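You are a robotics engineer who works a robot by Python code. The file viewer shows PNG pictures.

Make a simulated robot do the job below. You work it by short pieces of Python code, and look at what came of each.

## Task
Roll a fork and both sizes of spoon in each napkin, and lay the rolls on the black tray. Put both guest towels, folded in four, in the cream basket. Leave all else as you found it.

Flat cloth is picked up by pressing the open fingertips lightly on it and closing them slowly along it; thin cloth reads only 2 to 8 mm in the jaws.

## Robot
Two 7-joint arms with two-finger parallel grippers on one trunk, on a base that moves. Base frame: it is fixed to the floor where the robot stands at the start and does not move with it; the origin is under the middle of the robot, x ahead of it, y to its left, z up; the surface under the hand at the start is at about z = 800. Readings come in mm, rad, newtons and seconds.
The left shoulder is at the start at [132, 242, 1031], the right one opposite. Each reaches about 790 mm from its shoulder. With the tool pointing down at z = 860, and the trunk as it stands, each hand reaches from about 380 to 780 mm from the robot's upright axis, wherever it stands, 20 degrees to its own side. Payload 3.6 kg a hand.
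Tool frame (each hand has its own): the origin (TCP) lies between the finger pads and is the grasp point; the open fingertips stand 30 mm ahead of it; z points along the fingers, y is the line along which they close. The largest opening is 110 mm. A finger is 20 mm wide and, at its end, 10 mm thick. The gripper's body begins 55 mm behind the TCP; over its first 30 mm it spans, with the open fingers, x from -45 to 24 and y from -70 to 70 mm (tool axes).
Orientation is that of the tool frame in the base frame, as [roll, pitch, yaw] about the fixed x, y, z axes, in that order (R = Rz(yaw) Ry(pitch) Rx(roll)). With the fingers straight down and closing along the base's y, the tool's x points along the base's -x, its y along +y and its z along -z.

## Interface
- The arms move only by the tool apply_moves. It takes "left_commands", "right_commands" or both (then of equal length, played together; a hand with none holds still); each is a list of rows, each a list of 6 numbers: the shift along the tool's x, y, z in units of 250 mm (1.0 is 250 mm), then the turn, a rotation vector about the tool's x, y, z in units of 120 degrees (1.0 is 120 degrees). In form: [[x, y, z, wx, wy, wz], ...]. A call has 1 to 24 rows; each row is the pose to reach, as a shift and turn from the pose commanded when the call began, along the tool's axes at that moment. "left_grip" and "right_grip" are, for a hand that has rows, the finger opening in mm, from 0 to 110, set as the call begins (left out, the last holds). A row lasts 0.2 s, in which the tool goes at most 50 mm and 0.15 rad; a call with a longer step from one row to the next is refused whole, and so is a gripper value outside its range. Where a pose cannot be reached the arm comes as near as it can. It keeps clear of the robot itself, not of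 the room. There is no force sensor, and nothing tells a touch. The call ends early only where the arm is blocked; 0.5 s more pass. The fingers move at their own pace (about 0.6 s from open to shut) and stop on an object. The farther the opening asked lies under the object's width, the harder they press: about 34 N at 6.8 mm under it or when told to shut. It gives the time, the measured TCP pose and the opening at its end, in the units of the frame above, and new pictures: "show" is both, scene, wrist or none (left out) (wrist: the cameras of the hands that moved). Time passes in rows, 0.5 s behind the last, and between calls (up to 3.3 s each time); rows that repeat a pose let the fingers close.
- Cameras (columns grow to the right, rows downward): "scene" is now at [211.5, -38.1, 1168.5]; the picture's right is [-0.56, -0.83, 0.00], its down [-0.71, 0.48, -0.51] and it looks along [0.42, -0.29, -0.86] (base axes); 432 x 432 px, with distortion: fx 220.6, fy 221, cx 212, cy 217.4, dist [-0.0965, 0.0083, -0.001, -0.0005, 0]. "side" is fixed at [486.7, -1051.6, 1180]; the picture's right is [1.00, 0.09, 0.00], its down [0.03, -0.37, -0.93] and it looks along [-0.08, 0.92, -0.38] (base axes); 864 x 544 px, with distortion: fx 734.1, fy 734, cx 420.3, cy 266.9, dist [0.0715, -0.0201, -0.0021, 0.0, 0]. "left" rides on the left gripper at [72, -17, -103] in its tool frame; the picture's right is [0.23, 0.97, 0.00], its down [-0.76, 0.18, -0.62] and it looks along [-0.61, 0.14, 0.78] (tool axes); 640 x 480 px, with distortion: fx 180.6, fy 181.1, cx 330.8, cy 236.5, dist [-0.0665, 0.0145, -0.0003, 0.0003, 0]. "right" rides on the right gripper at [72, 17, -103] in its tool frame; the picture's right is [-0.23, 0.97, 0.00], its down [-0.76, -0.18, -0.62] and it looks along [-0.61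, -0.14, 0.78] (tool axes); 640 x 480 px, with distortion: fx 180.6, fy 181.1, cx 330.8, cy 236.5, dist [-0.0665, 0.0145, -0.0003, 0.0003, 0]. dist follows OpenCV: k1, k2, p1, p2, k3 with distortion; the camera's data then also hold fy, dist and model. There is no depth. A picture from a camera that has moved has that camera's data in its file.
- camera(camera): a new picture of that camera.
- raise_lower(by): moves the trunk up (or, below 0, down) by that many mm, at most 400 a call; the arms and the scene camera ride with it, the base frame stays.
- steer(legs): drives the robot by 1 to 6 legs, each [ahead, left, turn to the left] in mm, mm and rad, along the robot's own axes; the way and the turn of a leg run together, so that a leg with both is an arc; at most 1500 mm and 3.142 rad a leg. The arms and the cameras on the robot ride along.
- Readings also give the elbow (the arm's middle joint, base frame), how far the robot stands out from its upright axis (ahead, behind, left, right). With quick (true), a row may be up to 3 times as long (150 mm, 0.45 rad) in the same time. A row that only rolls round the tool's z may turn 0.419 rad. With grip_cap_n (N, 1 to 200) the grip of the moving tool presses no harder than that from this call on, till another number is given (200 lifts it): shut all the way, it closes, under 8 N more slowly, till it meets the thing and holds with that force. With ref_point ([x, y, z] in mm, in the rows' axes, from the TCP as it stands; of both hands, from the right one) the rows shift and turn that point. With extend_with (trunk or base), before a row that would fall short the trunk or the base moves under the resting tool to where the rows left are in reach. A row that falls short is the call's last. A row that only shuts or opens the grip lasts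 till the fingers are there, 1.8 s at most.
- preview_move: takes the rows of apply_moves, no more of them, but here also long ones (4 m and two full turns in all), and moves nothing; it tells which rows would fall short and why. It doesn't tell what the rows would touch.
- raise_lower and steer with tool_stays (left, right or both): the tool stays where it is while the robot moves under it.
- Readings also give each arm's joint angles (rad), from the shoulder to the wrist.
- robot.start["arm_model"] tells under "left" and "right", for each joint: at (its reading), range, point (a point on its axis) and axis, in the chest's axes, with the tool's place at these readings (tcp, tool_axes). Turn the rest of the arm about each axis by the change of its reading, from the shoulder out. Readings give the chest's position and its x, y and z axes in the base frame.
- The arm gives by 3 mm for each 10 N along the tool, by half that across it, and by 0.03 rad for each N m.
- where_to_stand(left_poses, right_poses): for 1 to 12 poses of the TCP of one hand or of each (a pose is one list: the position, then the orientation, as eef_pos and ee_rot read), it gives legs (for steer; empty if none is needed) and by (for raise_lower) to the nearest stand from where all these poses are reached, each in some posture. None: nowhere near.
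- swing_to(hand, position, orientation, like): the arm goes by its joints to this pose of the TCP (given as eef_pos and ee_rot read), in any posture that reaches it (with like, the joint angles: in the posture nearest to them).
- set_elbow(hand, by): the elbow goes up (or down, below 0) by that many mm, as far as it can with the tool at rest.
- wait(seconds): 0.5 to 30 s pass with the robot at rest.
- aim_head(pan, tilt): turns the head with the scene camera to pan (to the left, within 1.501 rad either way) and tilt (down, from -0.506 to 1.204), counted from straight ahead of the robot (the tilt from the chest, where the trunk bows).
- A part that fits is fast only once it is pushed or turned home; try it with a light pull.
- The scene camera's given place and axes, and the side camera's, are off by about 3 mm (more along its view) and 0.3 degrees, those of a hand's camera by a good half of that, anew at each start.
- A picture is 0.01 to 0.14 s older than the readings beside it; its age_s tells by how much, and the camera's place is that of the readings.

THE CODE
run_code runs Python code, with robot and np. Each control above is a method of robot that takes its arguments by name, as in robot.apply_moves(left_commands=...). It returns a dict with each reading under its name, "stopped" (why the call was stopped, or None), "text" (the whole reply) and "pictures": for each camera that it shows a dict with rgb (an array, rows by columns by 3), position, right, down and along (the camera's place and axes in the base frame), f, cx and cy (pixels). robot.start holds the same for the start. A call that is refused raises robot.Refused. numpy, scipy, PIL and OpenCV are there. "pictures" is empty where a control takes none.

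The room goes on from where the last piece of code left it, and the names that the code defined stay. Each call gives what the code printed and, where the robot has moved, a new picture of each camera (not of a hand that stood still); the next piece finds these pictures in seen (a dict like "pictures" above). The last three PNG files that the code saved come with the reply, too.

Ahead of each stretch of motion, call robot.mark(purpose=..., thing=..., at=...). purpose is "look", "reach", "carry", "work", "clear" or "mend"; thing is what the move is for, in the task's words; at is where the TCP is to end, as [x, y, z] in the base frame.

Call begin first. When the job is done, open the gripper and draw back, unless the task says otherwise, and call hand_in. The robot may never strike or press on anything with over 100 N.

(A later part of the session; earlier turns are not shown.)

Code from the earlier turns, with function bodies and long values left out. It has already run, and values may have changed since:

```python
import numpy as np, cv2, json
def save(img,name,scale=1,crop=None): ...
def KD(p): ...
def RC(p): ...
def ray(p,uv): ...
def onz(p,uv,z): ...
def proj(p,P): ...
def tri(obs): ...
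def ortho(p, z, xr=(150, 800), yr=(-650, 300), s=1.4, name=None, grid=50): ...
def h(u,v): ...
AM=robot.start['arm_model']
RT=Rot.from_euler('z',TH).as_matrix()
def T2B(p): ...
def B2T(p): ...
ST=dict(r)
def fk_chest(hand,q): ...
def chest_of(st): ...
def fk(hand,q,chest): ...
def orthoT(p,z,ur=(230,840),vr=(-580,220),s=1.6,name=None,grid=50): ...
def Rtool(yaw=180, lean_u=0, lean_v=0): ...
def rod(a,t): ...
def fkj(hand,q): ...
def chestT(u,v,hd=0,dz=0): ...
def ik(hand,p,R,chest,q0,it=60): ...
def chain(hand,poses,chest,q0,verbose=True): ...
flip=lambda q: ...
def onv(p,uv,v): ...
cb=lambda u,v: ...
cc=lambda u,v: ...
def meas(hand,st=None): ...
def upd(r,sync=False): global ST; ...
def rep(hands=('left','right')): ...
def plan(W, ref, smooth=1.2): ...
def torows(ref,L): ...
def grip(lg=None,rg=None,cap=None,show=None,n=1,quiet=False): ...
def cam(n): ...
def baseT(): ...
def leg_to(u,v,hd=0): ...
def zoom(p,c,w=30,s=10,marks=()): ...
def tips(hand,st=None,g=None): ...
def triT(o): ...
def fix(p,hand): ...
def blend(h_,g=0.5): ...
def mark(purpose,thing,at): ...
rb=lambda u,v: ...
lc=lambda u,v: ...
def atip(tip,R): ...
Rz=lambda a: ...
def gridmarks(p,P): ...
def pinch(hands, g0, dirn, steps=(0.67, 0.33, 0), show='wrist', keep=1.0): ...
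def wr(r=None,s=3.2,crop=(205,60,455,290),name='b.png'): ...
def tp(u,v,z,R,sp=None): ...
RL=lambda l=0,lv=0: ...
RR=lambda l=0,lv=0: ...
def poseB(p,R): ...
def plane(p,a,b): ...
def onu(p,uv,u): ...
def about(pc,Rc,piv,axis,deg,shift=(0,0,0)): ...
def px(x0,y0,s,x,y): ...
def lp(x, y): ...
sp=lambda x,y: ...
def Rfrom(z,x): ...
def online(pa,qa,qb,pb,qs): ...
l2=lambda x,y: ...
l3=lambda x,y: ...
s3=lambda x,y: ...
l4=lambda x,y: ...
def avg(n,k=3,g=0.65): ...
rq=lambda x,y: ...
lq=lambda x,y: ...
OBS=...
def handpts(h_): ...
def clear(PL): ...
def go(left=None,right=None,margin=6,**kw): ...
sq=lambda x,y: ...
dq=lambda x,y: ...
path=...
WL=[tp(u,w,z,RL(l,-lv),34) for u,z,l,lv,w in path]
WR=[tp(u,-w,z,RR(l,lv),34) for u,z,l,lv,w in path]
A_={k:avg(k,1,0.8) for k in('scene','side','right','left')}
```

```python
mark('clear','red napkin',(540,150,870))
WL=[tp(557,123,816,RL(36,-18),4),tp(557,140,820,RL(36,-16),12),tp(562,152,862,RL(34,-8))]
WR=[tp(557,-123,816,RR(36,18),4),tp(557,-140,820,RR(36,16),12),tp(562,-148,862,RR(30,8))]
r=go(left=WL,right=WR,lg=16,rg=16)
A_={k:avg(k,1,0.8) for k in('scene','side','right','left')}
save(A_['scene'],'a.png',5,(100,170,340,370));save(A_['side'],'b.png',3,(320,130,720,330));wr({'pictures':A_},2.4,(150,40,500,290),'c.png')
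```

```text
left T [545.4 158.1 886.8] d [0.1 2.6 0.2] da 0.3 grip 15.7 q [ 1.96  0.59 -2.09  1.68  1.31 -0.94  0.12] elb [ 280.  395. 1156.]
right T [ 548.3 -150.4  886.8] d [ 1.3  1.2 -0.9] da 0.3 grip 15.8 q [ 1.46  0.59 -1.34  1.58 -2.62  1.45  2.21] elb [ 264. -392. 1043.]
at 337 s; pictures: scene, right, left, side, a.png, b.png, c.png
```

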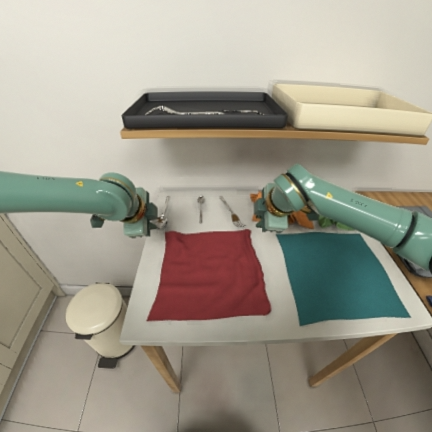

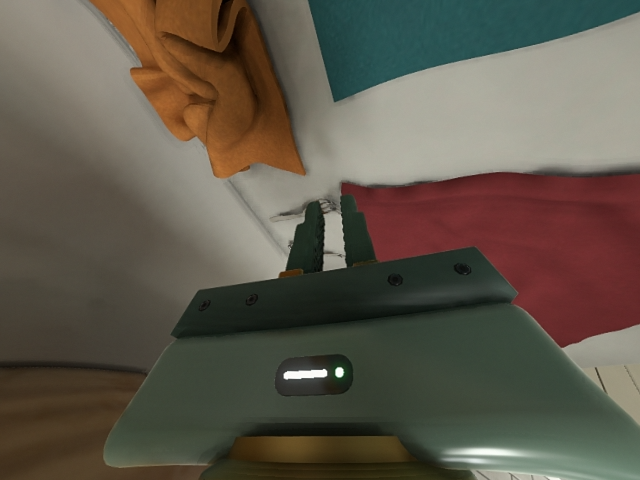

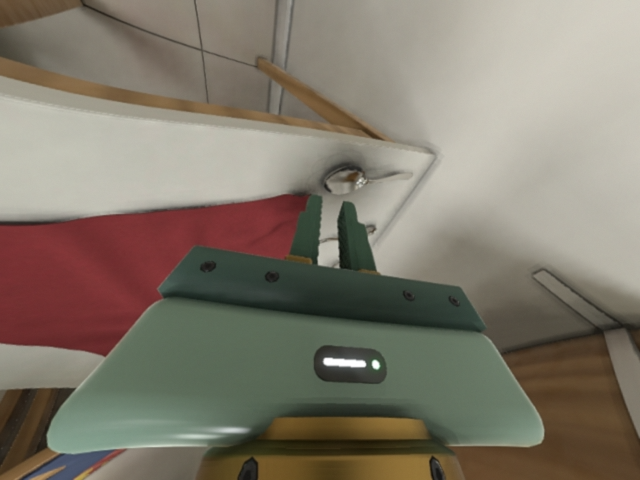

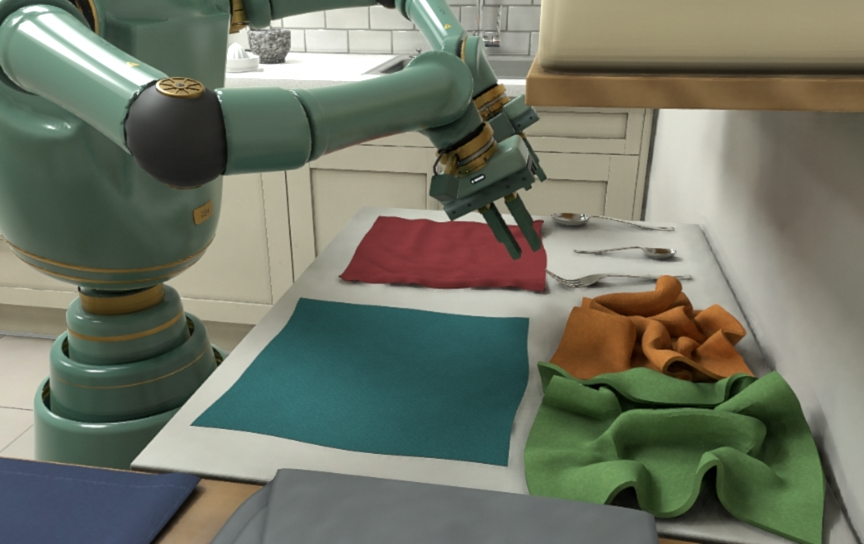

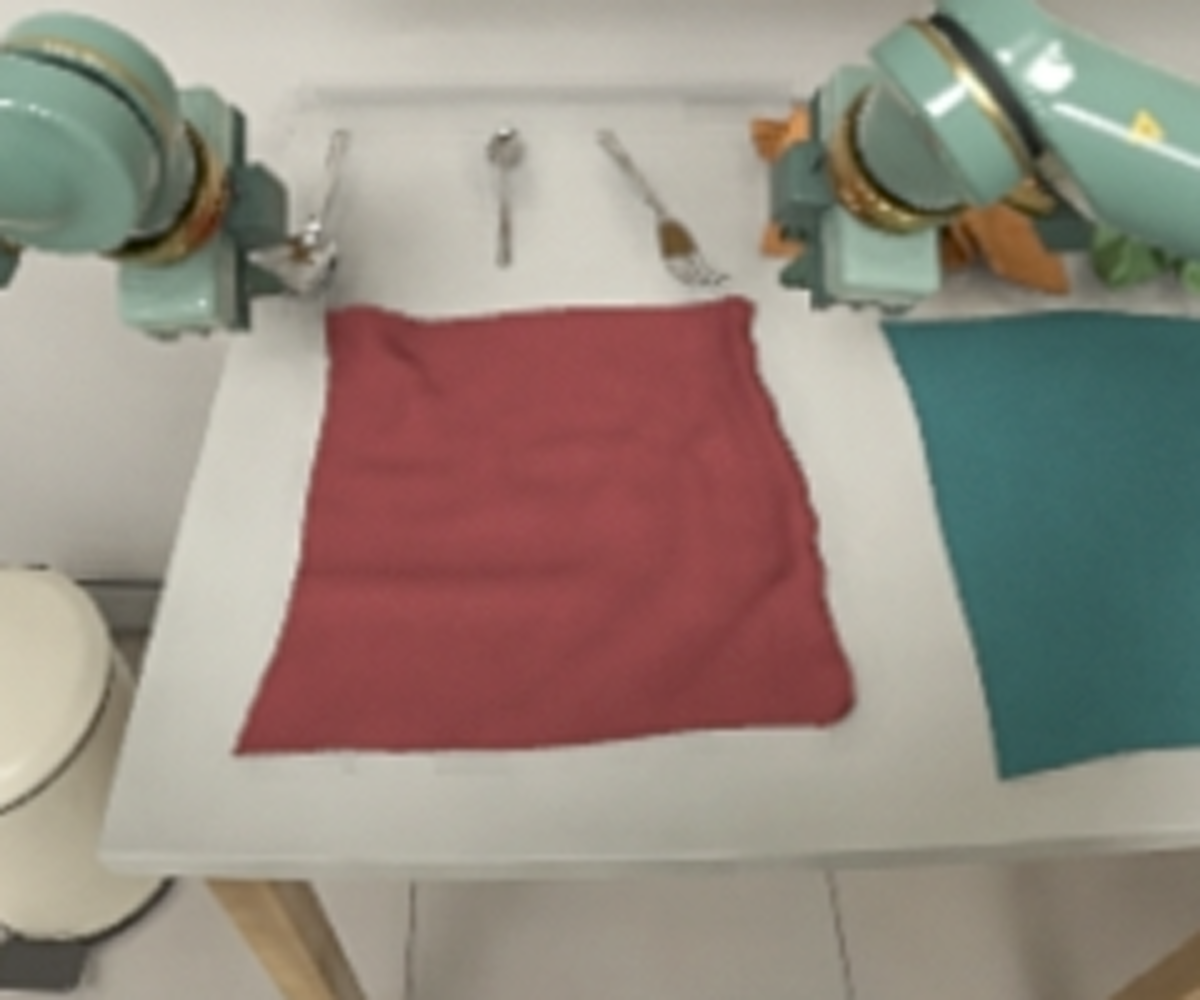

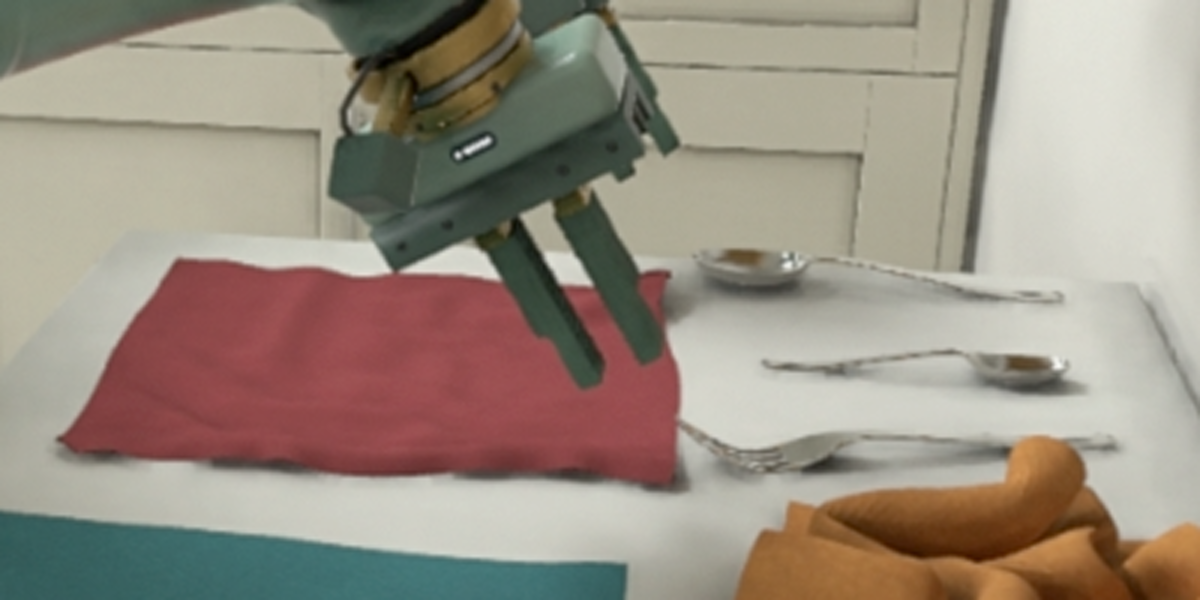

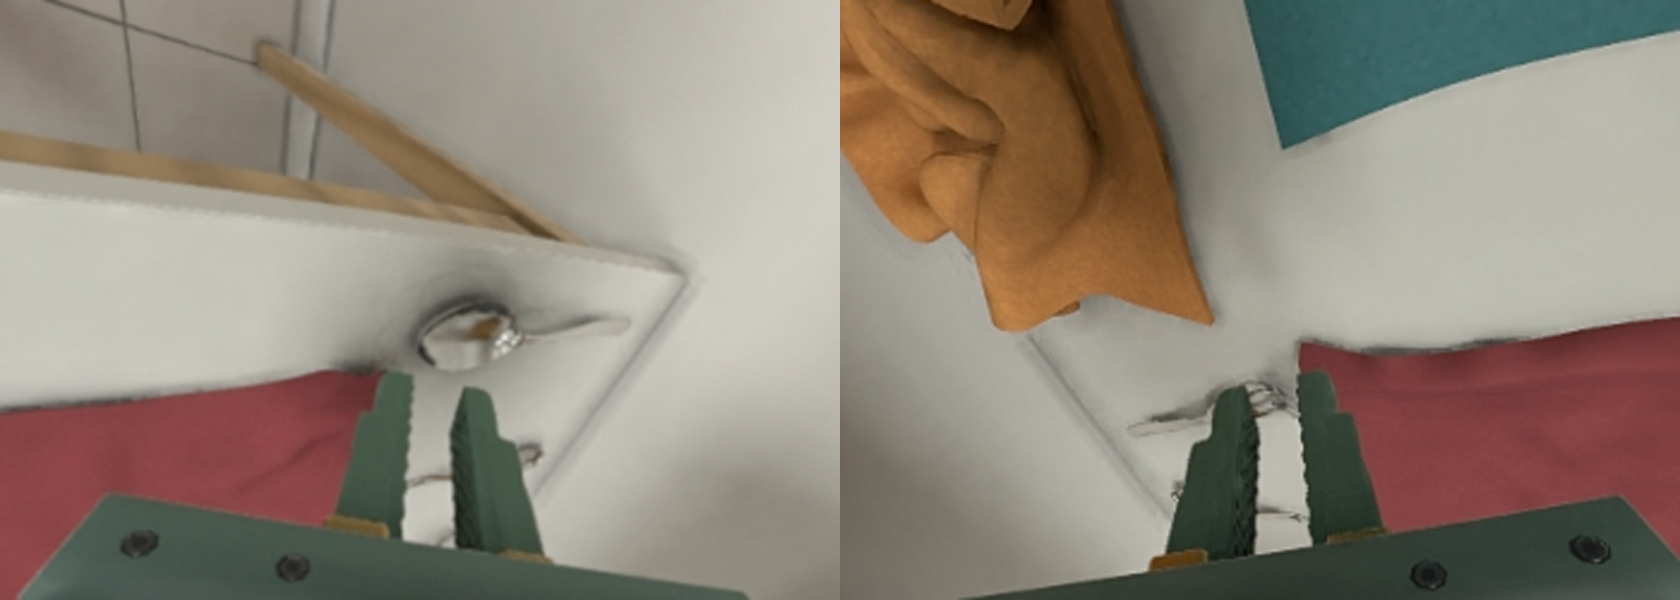

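```python
import inspect
sc=cam('scene'); sd=cam('side')
orthoT(sc,800,(250,830),(-300,260),1.6,'o1.png',50)
save(sd,'side.png',1)
save(sc,'scene.png',2)
rep()
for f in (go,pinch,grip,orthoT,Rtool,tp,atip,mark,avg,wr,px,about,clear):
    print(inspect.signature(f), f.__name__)
print(OBS)
```

```text
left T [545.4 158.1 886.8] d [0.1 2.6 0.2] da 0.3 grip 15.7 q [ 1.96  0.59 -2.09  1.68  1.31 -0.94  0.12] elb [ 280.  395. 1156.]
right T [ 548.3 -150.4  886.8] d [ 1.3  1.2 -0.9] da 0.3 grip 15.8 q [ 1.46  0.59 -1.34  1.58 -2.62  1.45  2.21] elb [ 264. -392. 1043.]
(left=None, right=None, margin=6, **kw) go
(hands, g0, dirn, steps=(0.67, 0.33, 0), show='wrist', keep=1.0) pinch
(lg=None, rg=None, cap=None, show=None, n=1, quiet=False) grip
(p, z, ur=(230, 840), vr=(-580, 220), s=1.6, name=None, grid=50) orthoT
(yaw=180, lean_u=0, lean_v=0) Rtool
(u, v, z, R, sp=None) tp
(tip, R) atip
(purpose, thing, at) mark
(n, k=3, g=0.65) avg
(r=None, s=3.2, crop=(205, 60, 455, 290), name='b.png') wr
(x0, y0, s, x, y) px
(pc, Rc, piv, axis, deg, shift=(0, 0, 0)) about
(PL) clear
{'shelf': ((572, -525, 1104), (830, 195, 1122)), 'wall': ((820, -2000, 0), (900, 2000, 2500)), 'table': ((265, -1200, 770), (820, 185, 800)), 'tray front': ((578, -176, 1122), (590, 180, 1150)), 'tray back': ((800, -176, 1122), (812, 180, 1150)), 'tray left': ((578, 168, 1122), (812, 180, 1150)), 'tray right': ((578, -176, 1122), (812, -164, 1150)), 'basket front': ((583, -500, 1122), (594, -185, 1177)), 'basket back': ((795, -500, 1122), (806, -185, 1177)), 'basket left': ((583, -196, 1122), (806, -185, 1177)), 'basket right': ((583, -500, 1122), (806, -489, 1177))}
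at 337 s; pictures: o1.png, side.png, scene.png
```

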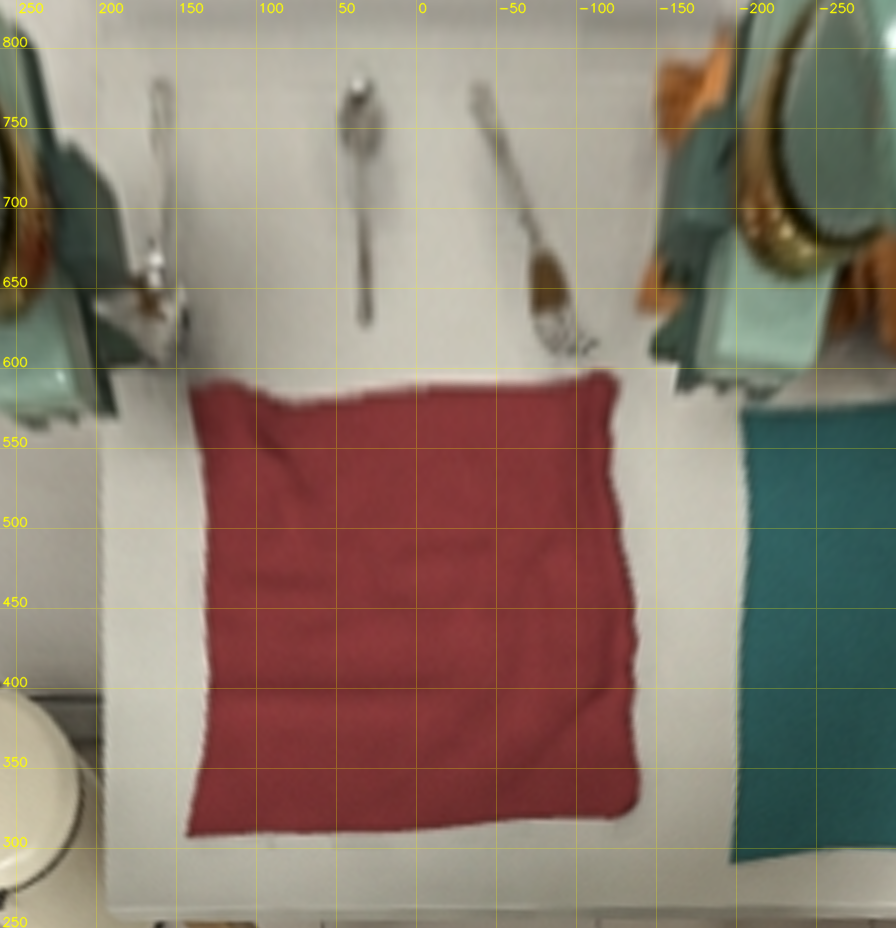

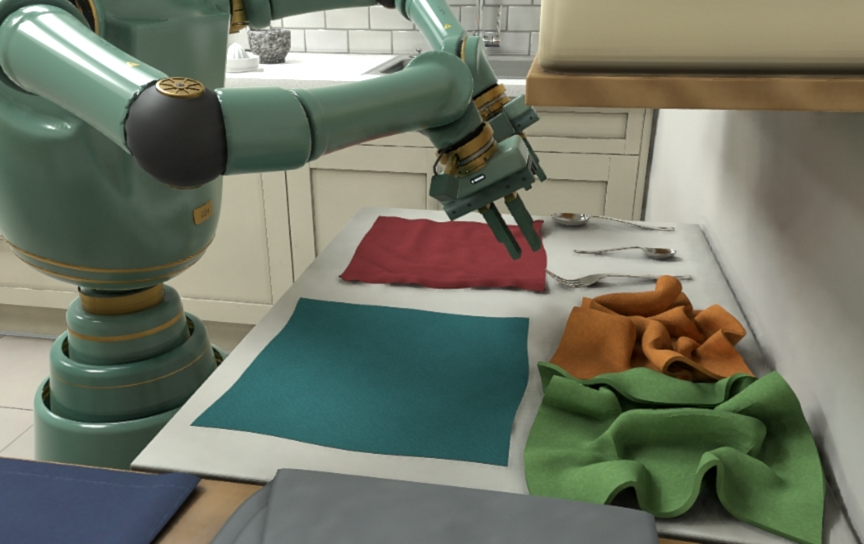

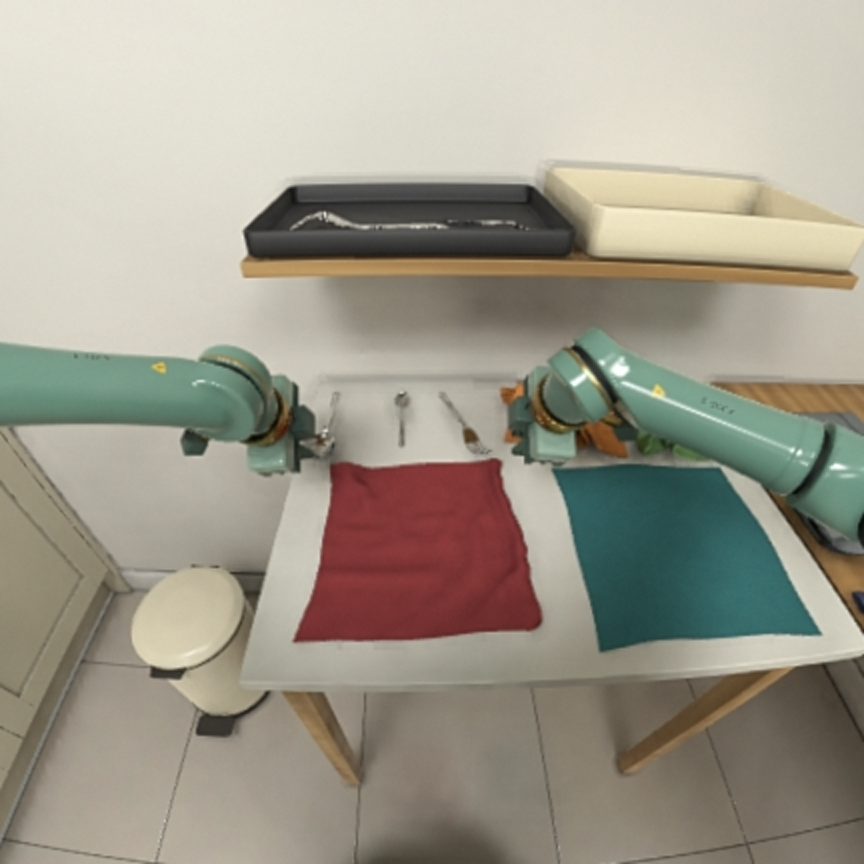

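```python
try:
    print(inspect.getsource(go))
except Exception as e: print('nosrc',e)
import dis
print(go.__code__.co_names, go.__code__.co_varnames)
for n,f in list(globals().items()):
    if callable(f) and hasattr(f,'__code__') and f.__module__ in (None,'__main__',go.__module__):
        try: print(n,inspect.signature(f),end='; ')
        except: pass
pl=avg('left');pr=avg('right')
save(pl,'l.png',2);save(pr,'r.png',2)
orthoT(sd,800,(250,830),(-300,260),1.6,'o2.png',50)
```

```text
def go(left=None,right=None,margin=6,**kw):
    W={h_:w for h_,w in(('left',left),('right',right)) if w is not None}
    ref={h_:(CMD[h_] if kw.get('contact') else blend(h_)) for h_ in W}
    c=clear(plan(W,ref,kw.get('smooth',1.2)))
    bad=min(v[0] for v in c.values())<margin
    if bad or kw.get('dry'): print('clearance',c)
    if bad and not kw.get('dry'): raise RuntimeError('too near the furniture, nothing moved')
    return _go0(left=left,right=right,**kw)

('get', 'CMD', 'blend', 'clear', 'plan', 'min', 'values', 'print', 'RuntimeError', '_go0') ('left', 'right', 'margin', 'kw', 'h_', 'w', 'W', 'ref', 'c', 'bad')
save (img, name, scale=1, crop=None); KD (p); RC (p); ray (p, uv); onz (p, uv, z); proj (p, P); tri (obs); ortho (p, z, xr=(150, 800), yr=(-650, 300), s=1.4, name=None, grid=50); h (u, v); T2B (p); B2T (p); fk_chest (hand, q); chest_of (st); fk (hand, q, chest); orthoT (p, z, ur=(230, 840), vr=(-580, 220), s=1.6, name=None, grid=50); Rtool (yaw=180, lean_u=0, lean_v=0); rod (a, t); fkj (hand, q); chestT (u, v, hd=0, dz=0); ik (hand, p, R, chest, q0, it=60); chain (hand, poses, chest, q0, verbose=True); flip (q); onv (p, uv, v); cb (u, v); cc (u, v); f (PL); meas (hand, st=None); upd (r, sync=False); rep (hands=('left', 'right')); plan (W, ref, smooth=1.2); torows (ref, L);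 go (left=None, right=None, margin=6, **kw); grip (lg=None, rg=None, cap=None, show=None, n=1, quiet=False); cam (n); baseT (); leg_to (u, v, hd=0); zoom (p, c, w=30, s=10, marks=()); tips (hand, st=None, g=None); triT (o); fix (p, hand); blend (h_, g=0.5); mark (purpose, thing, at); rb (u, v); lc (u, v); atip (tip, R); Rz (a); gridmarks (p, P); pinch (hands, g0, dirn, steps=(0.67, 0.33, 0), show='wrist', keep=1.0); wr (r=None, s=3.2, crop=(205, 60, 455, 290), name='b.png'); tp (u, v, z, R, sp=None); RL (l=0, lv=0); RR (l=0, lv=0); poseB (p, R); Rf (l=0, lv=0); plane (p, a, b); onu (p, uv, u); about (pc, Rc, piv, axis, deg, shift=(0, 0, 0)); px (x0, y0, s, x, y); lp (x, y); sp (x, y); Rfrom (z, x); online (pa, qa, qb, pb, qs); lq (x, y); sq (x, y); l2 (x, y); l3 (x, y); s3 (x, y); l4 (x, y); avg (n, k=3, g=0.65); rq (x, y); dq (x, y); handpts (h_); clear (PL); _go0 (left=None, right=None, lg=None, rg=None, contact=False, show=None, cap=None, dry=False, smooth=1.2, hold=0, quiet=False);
at 337 s; pictures: l.png, r.png, o2.png
```

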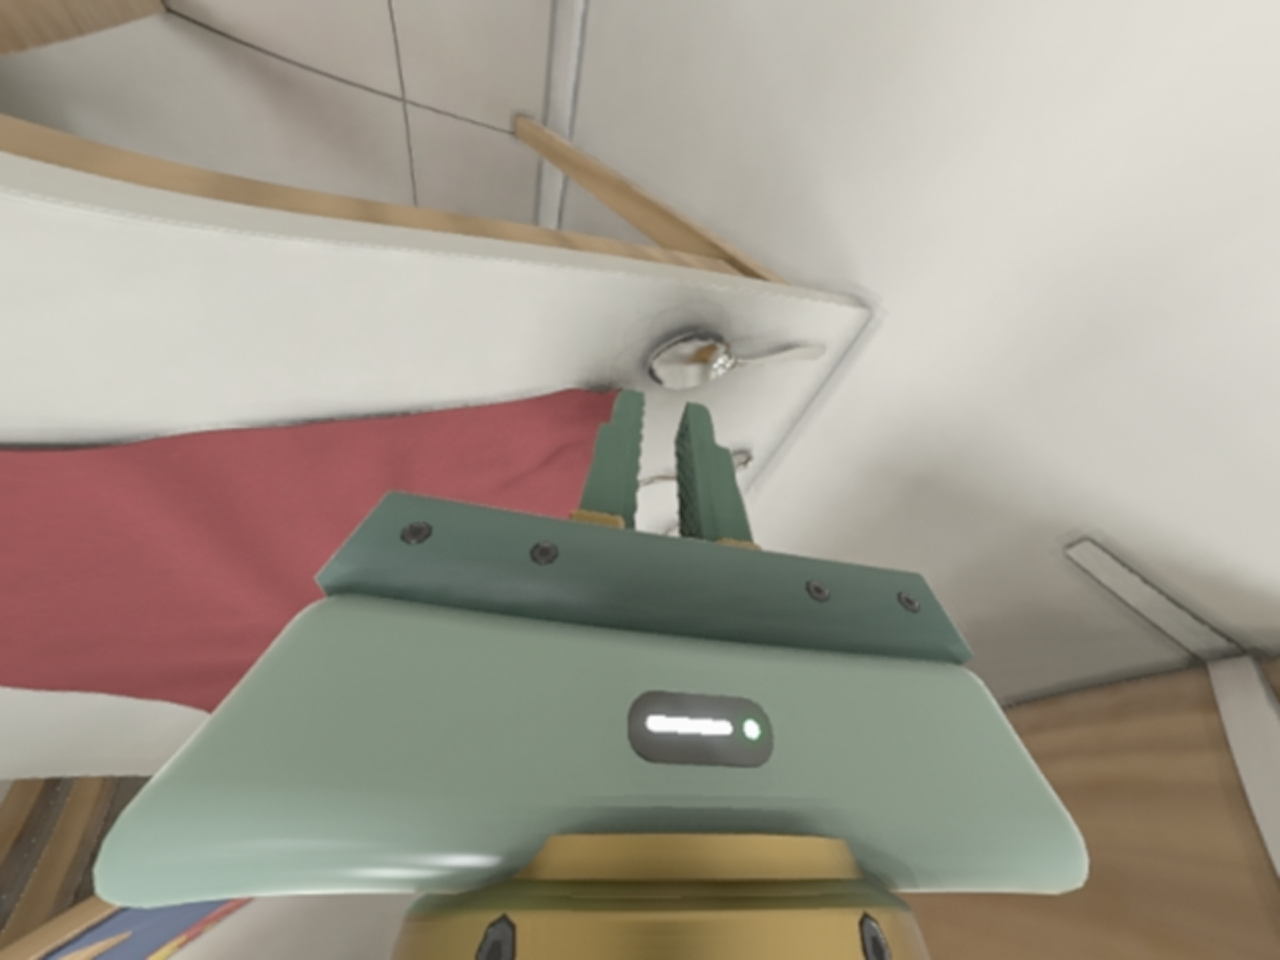

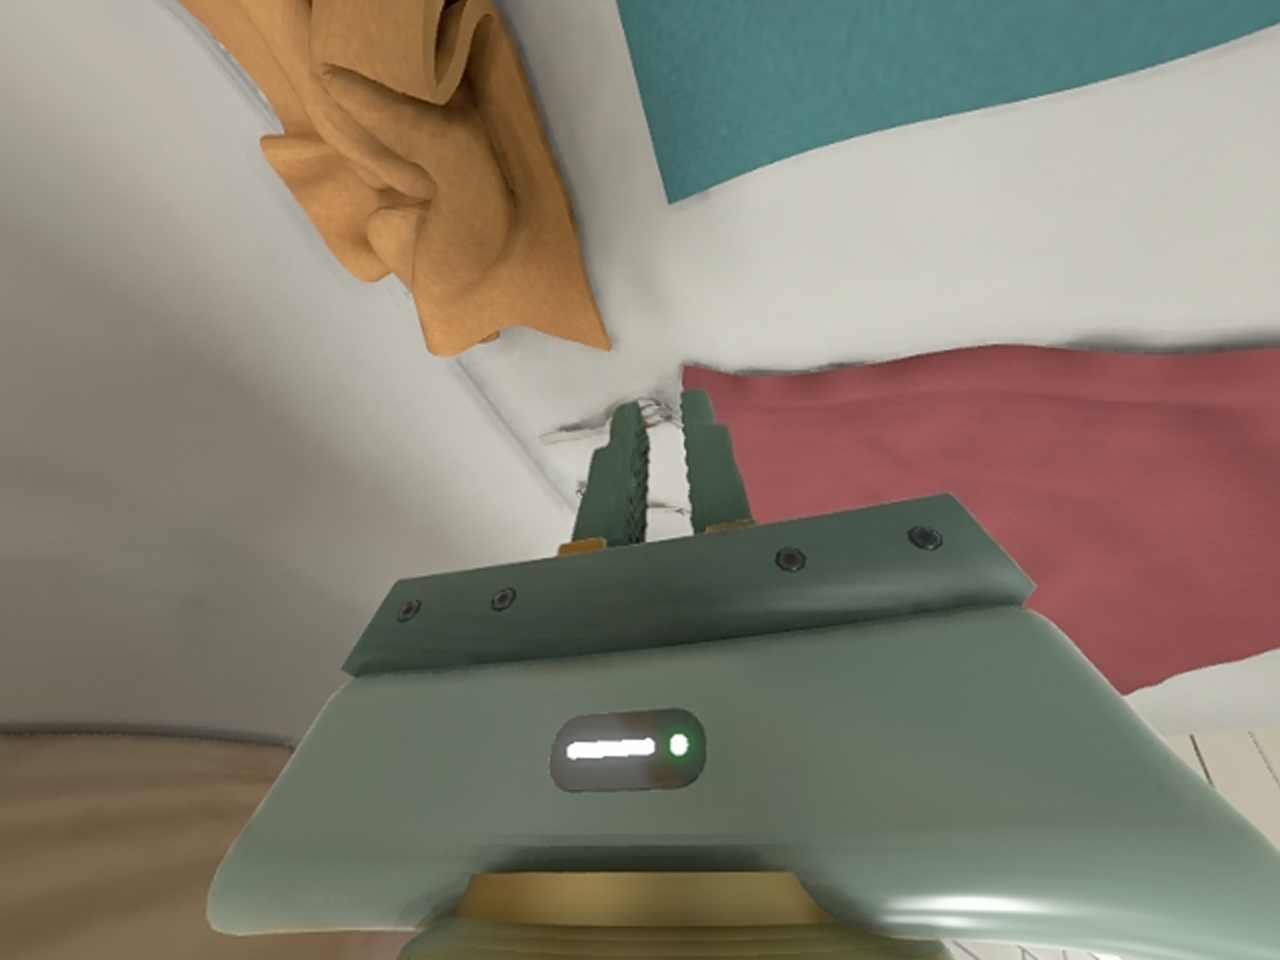

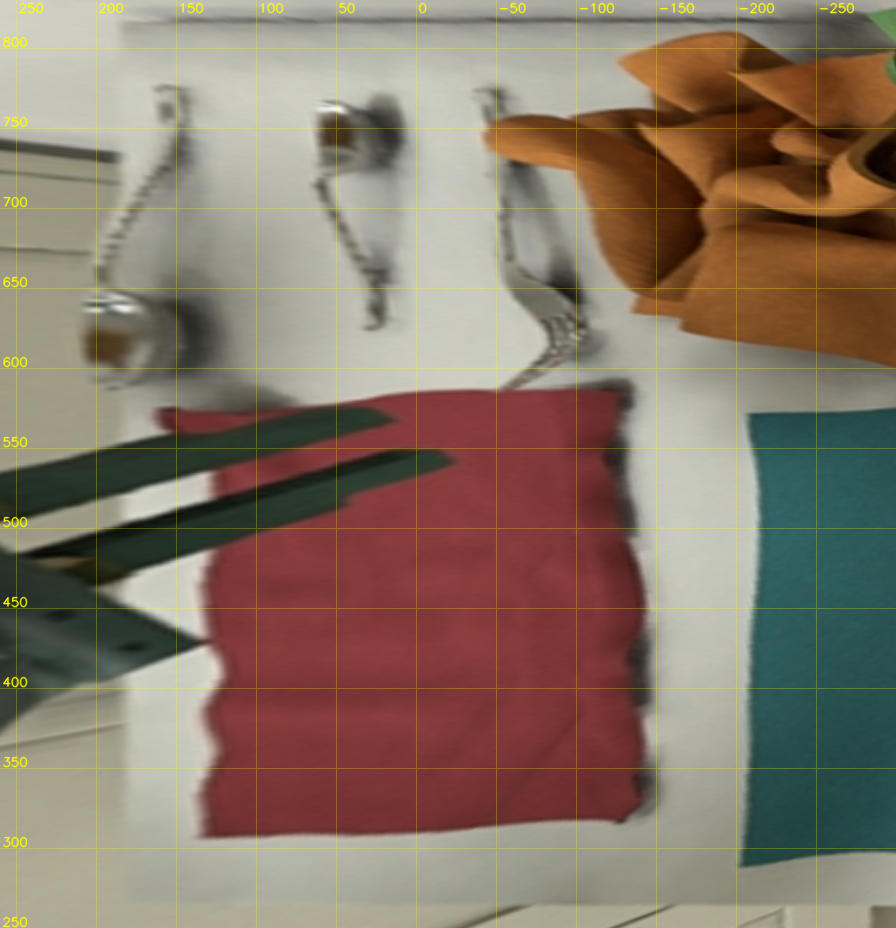

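```python
print([k for k in ST.keys()])
def chestNow():
    c,C=chest_of(ST); return B2T(c),RT.T@C
ch=chestNow(); print(ch[0].round(),ch[1].round(2))
ql=ST['left_joint_angles'] if 'left_joint_angles' in ST else None
print(ql)
```

```text
['stopped', 'text', 'time_s', 'left_eef_pos', 'left_ee_rot', 'left_grip_width', 'left_joint angles', 'left_elbow', 'right_eef_pos', 'right_ee_rot', 'right_grip_width', 'right_joint angles', 'right_elbow', "left joints allow a turn about the tool's z of", "right joints allow a turn about the tool's z of", 'trunk travel left (down, up)', 'robot x, y, heading', 'stands out', 'chest position', 'chest axes', 'head pan, tilt', 'pictures']
[ -17.   -0. 1128.] [[ 0.98  0.01  0.21]
 [-0.01  1.   -0.  ]
 [-0.21  0.    0.98]]
None
at 337 s; pictures: none, as the robot has not moved
```

```python
ql=np.array(ST['left_joint angles']);qr=np.array(ST['right_joint angles'])
print(ST["left joints allow a turn about the tool's z of"],ST["right joints allow a turn about the tool's z of"],ST['trunk travel left (down, up)'])
def Rg(az,lean,camnear=True):
    # fingers lean toward azimuth az (deg, 0=+u); closing across it
    return Rz(az)@Rtool(180 if camnear else 0,lean,0)
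def P(n,u,v,z,R): return (n,atip((u,v,z),R),R)
print(Rz(10))
print('--- right flipped, camera near')
chain('right',[P('pre',640,-85,850,Rg(15,30)),P('fork',679,-72,807,Rg(15,30)),P('place',430,-20,812,Rg(90,30)),P('S2',715,23,808,Rg(0,30)),P('place',410,20,830,Rg(90,30))],ch,qr)
print('--- right flipped, camera far')
chain('right',[P('mid',600,-110,860,Rtool(-45,30,0)),P('pre',640,-85,850,Rg(15,30,0)),P('fork',679,-72,807,Rg(15,30,0)),P('place',430,-20,812,Rg(90,30,0)),P('S2',715,23,808,Rg(0,30,0)),P('place',410,20,830,Rg(90,30,0)),P('mid',380,-60,850,Rtool(0)),P('A',340,-78,800,RR(0)),P('A2',435,-78,828,RR(-26)),P('B',540,-78,800,RR(0)),P('B2',364,-78,811,RR(28))],ch,qr)
print('--- right unflipped, camera near')
chain('right',[P('pre',640,-85,850,Rg(15,30)),P('fork',679,-72,807,Rg(15,30)),P('place',430,-20,812,Rg(90,30)),P('S2',715,23,808,Rg(0,30)),P('place',410,20,830,Rg(90,30)),P('A',340,-78,800,RR(0)),P('A2',435,-78,828,RR(-26)),P('B',540,-78,800,RR(0)),P('B2',364,-78,811,RR(28))],ch,flip(qr))
print('--- left')
chain('left',[P('pre',630,157,850,Rg(0,30)),P('spoon',670,157,809,Rg(0,30)),P('place',410,20,814,Rg(-90,30)),P('A',340,78,800,RL(0)),P('A2',435,78,828,RL(-26)),P('B',540,78,800,RL(0)),P('B2',364,78,811,RL(28))],ch,ql);
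```

```text
[3.316, -2.967] [1.047, -5.76] [-240.0, 523.0]
[[ 0.98480775 -0.17364818  0.        ]
 [ 0.17364818  0.98480775  0.        ]
 [ 0.          0.          1.        ]]
--- right flipped, camera near
r pre            err   38   4 q [ 1.6 -0.2 -1.   0.1 -2.6  1.2  2.9] elb [ 301. -164. 1085.] wr [ 581. -102. 1041.]
r fork           err    0   0 q [ 1.5 -0.2 -1.   0.2 -2.6  1.1  3. ] elb [ 298. -173. 1055.] wr [ 573. -101.  998.]
r place          err    0   0 q [ 1.2  0.5 -1.1  1.6 -2.2  1.5  2.1] elb [ 252. -356.  975.] wr [ 430. -130. 1002.]
r S2             err   70  19 q [ 1.6 -0.3 -0.9  0.1 -2.7  1.1  3. ] elb [ 286. -122. 1080.] wr [ 553.  -20. 1031.]
r place          err  112  13 q [ 1.5 -0.3 -0.5  0.1 -2.8  1.8  1.3] elb [ 287. -130. 1065.] wr [551. -32. 999.]
--- right flipped, camera far
r mid            err    0   0 q [ 1.7  0.4 -1.6  1.3 -2.5  1.4  1.5] elb [ 300. -325. 1087.] wr [ 490. -110. 1051.]
r pre            err    0   0 q [ 1.7  0.2 -1.7  1.  -2.2  1.1  0.3] elb [ 309. -288. 1092.] wr [ 534. -113. 1040.]
r fork           err    0   0 q [ 1.6 -0.1 -1.6  0.3 -2.   1.  -0.1] elb [ 300. -178. 1058.] wr [ 572. -101.  998.]
r place          err    0   0 q [ 1.6  0.5 -1.7  1.6 -1.7  1.  -0.9] elb [ 283. -368. 1076.] wr [ 430. -130. 1002.]
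r S2             err   61   5 q [ 1.6 -0.2 -1.8  0.3 -2.1  1.   0.5] elb [ 292. -145. 1063.] wr [ 545.  -19. 1001.]
r place          err    0   0 q [ 1.6  0.4 -1.7  1.7 -1.8  1.1 -0.7] elb [ 291. -348. 1074.] wr [ 410.  -90. 1020.]
r mid            err    0   0 q [ 1.8  0.4 -1.8  1.8 -2.1  1.7  0.9] elb [ 300. -333. 1123.] wr [ 380.  -60. 1070.]
r A              err    0   0 q [ 1.5  0.5 -1.6  1.9 -2.4  1.8  2.5] elb [ 280. -360. 1046.] wr [ 340.  -78. 1020.]
r A2             err    0   0 q [ 1.7  0.1 -1.7  0.9 -2.   2.1  1.6] elb [ 311. -256. 1082.] wr [ 531.  -78. 1026.]
r B              err    0   0 q [ 1.6  0.1 -1.6  0.8 -2.1  1.7  1.8] elb [ 309. -245. 1071.] wr [ 540.  -78. 1020.]
r B2             err   35  10 q [ 1.7  0.5 -1.8  2.  -2.6  1.6  2.6] elb [ 286. -369. 1098.] wr [ 318.  -88. 1037.]
--- right unflipped, camera near
r pre            err    0   0 q [ 1.2 -0.  -0.5  1.   0.9 -1.6  0.7] elb [ 276. -227.  975.] wr [ 534. -113. 1040.]
r fork           err    0   0 q [ 1.5 -0.2 -0.6  0.3  0.8 -1.1  0.4] elb [ 297. -174. 1050.] wr [ 572. -101.  997.]
r place          err    0   0 q [ 0.9  0.2 -0.6  1.6  1.7 -2.1 -0.1] elb [ 212. -289.  897.] wr [ 430. -130. 1002.]
r S2             err   58   5 q [ 1.4 -0.3 -0.8  0.3  0.7 -1.1  0.9] elb [ 284. -134. 1045.] wr [ 541.   -8. 1002.]
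r place          err    0   0 q [ 0.9  0.2 -0.7  1.7  1.7 -2.   0. ] elb [ 224. -281.  908.] wr [ 410.  -90. 1020.]
r A              err    0   0 q [ 1.1  0.4 -1.1  1.9  1.9 -2.4  0.6] elb [ 240. -340.  947.] wr [ 340.  -78. 1020.]
r A2             err    0   0 q [ 1.4  0.1 -1.2  0.9  2.4 -2.6  0.3] elb [ 298. -249. 1024.] wr [ 531.  -78. 1026.]
r B              err    0   0 q [ 1.3  0.  -0.9  0.8  1.5 -2.1 -0.3] elb [ 289. -222. 1004.] wr [ 540.  -78. 1020.]
r B2             err    0   0 q [ 0.8  0.4 -1.   2.2  1.3 -2.5  0.5] elb [ 185. -331.  886.] wr [ 261.  -78. 1005.]
--- left
l pre            err    0   0 q [ 1.8  0.4 -1.9  1.2  1.6 -1.1  1.3] elb [ 304.  330. 1126.] wr [ 520.  157. 1041.]
l spoon          err    0   0 q [ 1.7  0.2 -1.9  0.8  1.6 -1.   1. ] elb [ 312.  281. 1084.] wr [ 560.  157. 1000.]
l place          err    0   0 q [ 1.7  0.5 -1.8  1.7  1.9 -1.  -0.2] elb [ 284.  377. 1087.] wr [ 410.  130. 1005.]
l A              err    0   0 q [ 1.9  0.4 -2.1  1.9  1.9 -1.3  0.3] elb [ 302.  332. 1154.] wr [ 340.   78. 1020.]
l A2             err    0   0 q [ 1.8  0.1 -2.   0.9  2.7 -1.9 -0.2] elb [ 317.  253. 1110.] wr [ 532.   78. 1026.]
l B              err    0   0 q [ 1.7  0.1 -1.9  0.9  2.2 -1.5 -0.4] elb [ 316.  244. 1100.] wr [ 540.   78. 1020.]
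l B2             err    0   0 q [ 2.1  0.3 -2.3  2.2  1.3 -1.3  1. ] elb [ 305.  296. 1191.] wr [ 261.   78. 1005.]
at 337 s; pictures: none, as the robot has not moved
```

```python
ch2=(ch[0]+[55,0,0],ch[1])
for yw in (-90,90):
    Rr_=lambda l=0,lv=0:Rtool(yw,l,lv)
    print('--- right flipped, camera far; folds with yaw',yw)
    L=[P('mid',620,-110,860,Rtool(-45,30,0)),P('pre',650,-80,840,Rg(15,32,0)),P('fork',679,-72,807,Rg(15,32,0)),P('place',435,-20,812,Rg(90,32,0)),P('S2',712,23,808,Rg(0,36,0)),P('place',410,20,830,Rg(90,36,0))]
    if yw<0:L+=[P('mid',380,-60,850,Rtool(0))]
    L+=[P('A',338,-78,800,Rr_(0)),P('A2',445,-78,828,Rr_(-26)),P('B',555,-78,800,Rr_(0)),P('Bm',457,-78,896,Rr_(16)),P('B2',374,-78,811,Rr_(28)),P('ends',420,-122,801,Rr_(0)),P('up',400,-122,1000,Rr_(10))]
    chain('right',L,ch2,qr)
print('--- left')
chain('left',[P('pre',650,157,840,Rg(0,32)),P('spoon',670,157,809,Rg(0,32)),P('place',410,20,814,Rg(-90,32)),P('A',338,78,800,RL(0)),P('A2',445,78,828,RL(-26)),P('B',555,78,800,RL(0)),P('B2',374,78,811,RL(28))],ch2,ql);
print(AM['right']['range'])
```

```text
--- right flipped, camera far; folds with yaw -90
r mid            err    0   0 q [ 1.7  0.4 -1.7  1.5 -2.5  1.4  1.6] elb [ 349. -347. 1094.] wr [ 510. -110. 1051.]
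r pre            err    0   0 q [ 1.7  0.3 -1.8  1.3 -2.3  1.1  0.6] elb [ 357. -324. 1100.] wr [ 537. -110. 1027.]
r fork           err    0   0 q [ 1.6  0.2 -1.8  1.1 -2.2  1.   0.5] elb [ 361. -290. 1074.] wr [ 566. -102.  994.]
r place          err    0   0 q [ 1.7  0.6 -1.9  1.8 -1.7  0.8 -0.6] elb [ 330. -390. 1092.] wr [ 435. -137.  999.]
r S2             err    3   0 q [ 1.5 -0.3 -1.6  0.2 -2.4  1.   0.5] elb [ 331. -112. 1052.] wr [580.  21. 986.]
r place          err    0   0 q [ 1.7  0.5 -1.9  1.9 -1.8  0.7 -0.4] elb [ 340. -373. 1105.] wr [ 410. -109. 1008.]
r mid            err    0   0 q [ 1.9  0.4 -1.9  2.  -2.   1.5  1.2] elb [ 353. -333. 1162.] wr [ 380.  -60. 1070.]
r A              err    0   0 q [ 1.6  0.5 -1.8  2.1 -2.3  1.7  2.8] elb [ 342. -361. 1079.] wr [ 338.  -78. 1020.]
r A2             err    0   0 q [ 1.7  0.2 -1.8  1.2 -1.8  1.9  1.9] elb [ 364. -294. 1101.] wr [ 541.  -78. 1026.]
r B              err    0   0 q [ 1.7  0.2 -1.8  1.1 -2.   1.6  2. ] elb [ 365. -283. 1093.] wr [ 555.  -78. 1020.]
r Bm             err    0   0 q [ 2.   0.5 -1.8  2.  -2.3  1.6  2.6] elb [ 344. -356. 1168.] wr [ 396.  -78. 1107.]
r B2             err   33   9 q [ 1.8  0.4 -1.9  2.2 -2.6  1.6  2.9] elb [ 349. -353. 1124.] wr [ 322.  -78. 1038.]
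r ends           err    0   0 q [ 1.7  0.6 -1.8  1.9 -2.2  1.6  2.5] elb [ 332. -387. 1096.] wr [ 420. -122. 1021.]
r up             err    0   0 q [ 2.1  0.6 -1.6  2.1 -2.   1.9  2.5] elb [ 308. -406. 1212.] wr [ 362. -122. 1217.]
--- right flipped, camera far; folds with yaw 90
r mid            err    0   0 q [ 1.7  0.4 -1.7  1.5 -2.5  1.4  1.6] elb [ 349. -347. 1094.] wr [ 510. -110. 1051.]
r pre            err    0   0 q [ 1.7  0.3 -1.8  1.3 -2.3  1.1  0.6] elb [ 357. -324. 1100.] wr [ 537. -110. 1027.]
r fork           err    0   0 q [ 1.6  0.2 -1.8  1.1 -2.2  1.   0.5] elb [ 361. -290. 1074.] wr [ 566. -102.  994.]
r place          err    0   0 q [ 1.7  0.6 -1.9  1.8 -1.7  0.8 -0.6] elb [ 330. -390. 1092.] wr [ 435. -137.  999.]
r S2             err    3   0 q [ 1.5 -0.3 -1.6  0.2 -2.4  1.   0.5] elb [ 331. -112. 1052.] wr [580.  21. 986.]
r place          err    0   0 q [ 1.7  0.5 -1.9  1.9 -1.8  0.7 -0.4] elb [ 340. -373. 1105.] wr [ 410. -109. 1008.]
r A              err    0   0 q [ 2.   0.3 -2.2  2.1 -2.   1.2 -0.1] elb [ 354. -320. 1178.] wr [ 338.  -78. 1020.]
r A2             err    0   0 q [ 1.9  0.1 -2.2  1.2 -1.3  1.6 -1.3] elb [ 366. -268. 1156.] wr [ 541.  -78. 1026.]
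r B              err    0   0 q [ 1.9  0.1 -2.2  1.1 -1.5  1.3 -1.1] elb [ 367. -257. 1149.] wr [ 555.  -78. 1020.]
r Bm             err    0   0 q [ 2.3  0.3 -2.3  2.  -1.8  1.1 -0.3] elb [ 324. -305. 1272.] wr [ 396.  -78. 1107.]
r B2             err    0   0 q [ 2.2  0.1 -2.4  2.3 -2.6  1.2  0.5] elb [ 352. -247. 1226.] wr [ 271.  -78. 1005.]
r ends           err    0   0 q [ 2.1  0.3 -2.4  1.9 -1.7  1.  -0.5] elb [ 344. -327. 1211.] wr [ 420. -122. 1021.]
r up             err    0   0 q [ 2.6  0.5 -2.2  2.1 -1.5  1.3 -0.6] elb [ 260. -371. 1324.] wr [ 362. -122. 1217.]
--- left
l pre            err    0   0 q [ 1.8  0.5 -1.9  1.4  1.4 -1.1  1.5] elb [ 349.  359. 1123.] wr [ 533.  157. 1027.]
l spoon          err    0   0 q [ 1.7  0.4 -1.9  1.3  1.4 -1.   1.4] elb [ 355.  340. 1100.] wr [553. 157. 996.]
l place          err    0   0 q [ 1.8  0.6 -2.   1.9  1.8 -0.7 -0.1] elb [ 334.  392. 1114.] wr [ 410.  137. 1001.]
l A              err    0   0 q [ 2.   0.3 -2.2  2.1  1.8 -1.1  0.5] elb [ 357.  313. 1188.] wr [ 338.   78. 1020.]
l A2             err    0   0 q [ 1.9  0.2 -2.1  1.3  2.7 -1.7 -0.2] elb [ 369.  280. 1142.] wr [ 542.   78. 1026.]
l B              err    0   0 q [ 1.9  0.2 -2.1  1.2  2.2 -1.3 -0.3] elb [ 371.  271. 1133.] wr [ 555.   78. 1020.]
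l B2             err    0   0 q [ 2.1  0.1 -2.4  2.3  1.2 -1.3  1.2] elb [ 360.  264. 1209.] wr [ 271.   78. 1005.]
[[-1.15192, 2.96706], [-0.40143, 2.56563], [-2.56563, 2.56563], [0.03491, 2.51327], [-2.86234, 2.86234], [-2.86234, 2.86234], [-3.00197, 3.00197]]
at 337 s; pictures: none, as the robot has not moved
```

```python
mark('reach','fork and large spoon',(608,-150,887))
r=upd(robot.steer(legs=[leg_to(-30,0,0)]),sync=True);print(r['stopped'],baseT());rep()
pl=avg('left');pr=avg('right');sc=cam('scene');sd=cam('side')
wr({'pictures':{'left':pl,'right':pr}},3.2,(205,100,455,300))
orthoT(sc,806,(540,830),(-200,220),2.5,'o1.png',20)
```

```text
None (np.float64(-32.99647564898595), np.float64(0.1805401503180299), np.float64(-0.180648407899808))
left T [604.7 161.4 887.3] d [0. 0. 0.] da 0.0 grip 15.7 q [ 1.96  0.59 -2.09  1.67  1.32 -0.94  0.12] elb [ 335.  395. 1160.]
right T [ 610.8 -148.4  886.4] d [0. 0. 0.] da 0.0 grip 15.8 q [ 1.46  0.59 -1.34  1.58 -2.62  1.44  2.2 ] elb [ 327. -391. 1042.]
at 339 s; pictures: scene, right, left, side, b.png, o1.png
```

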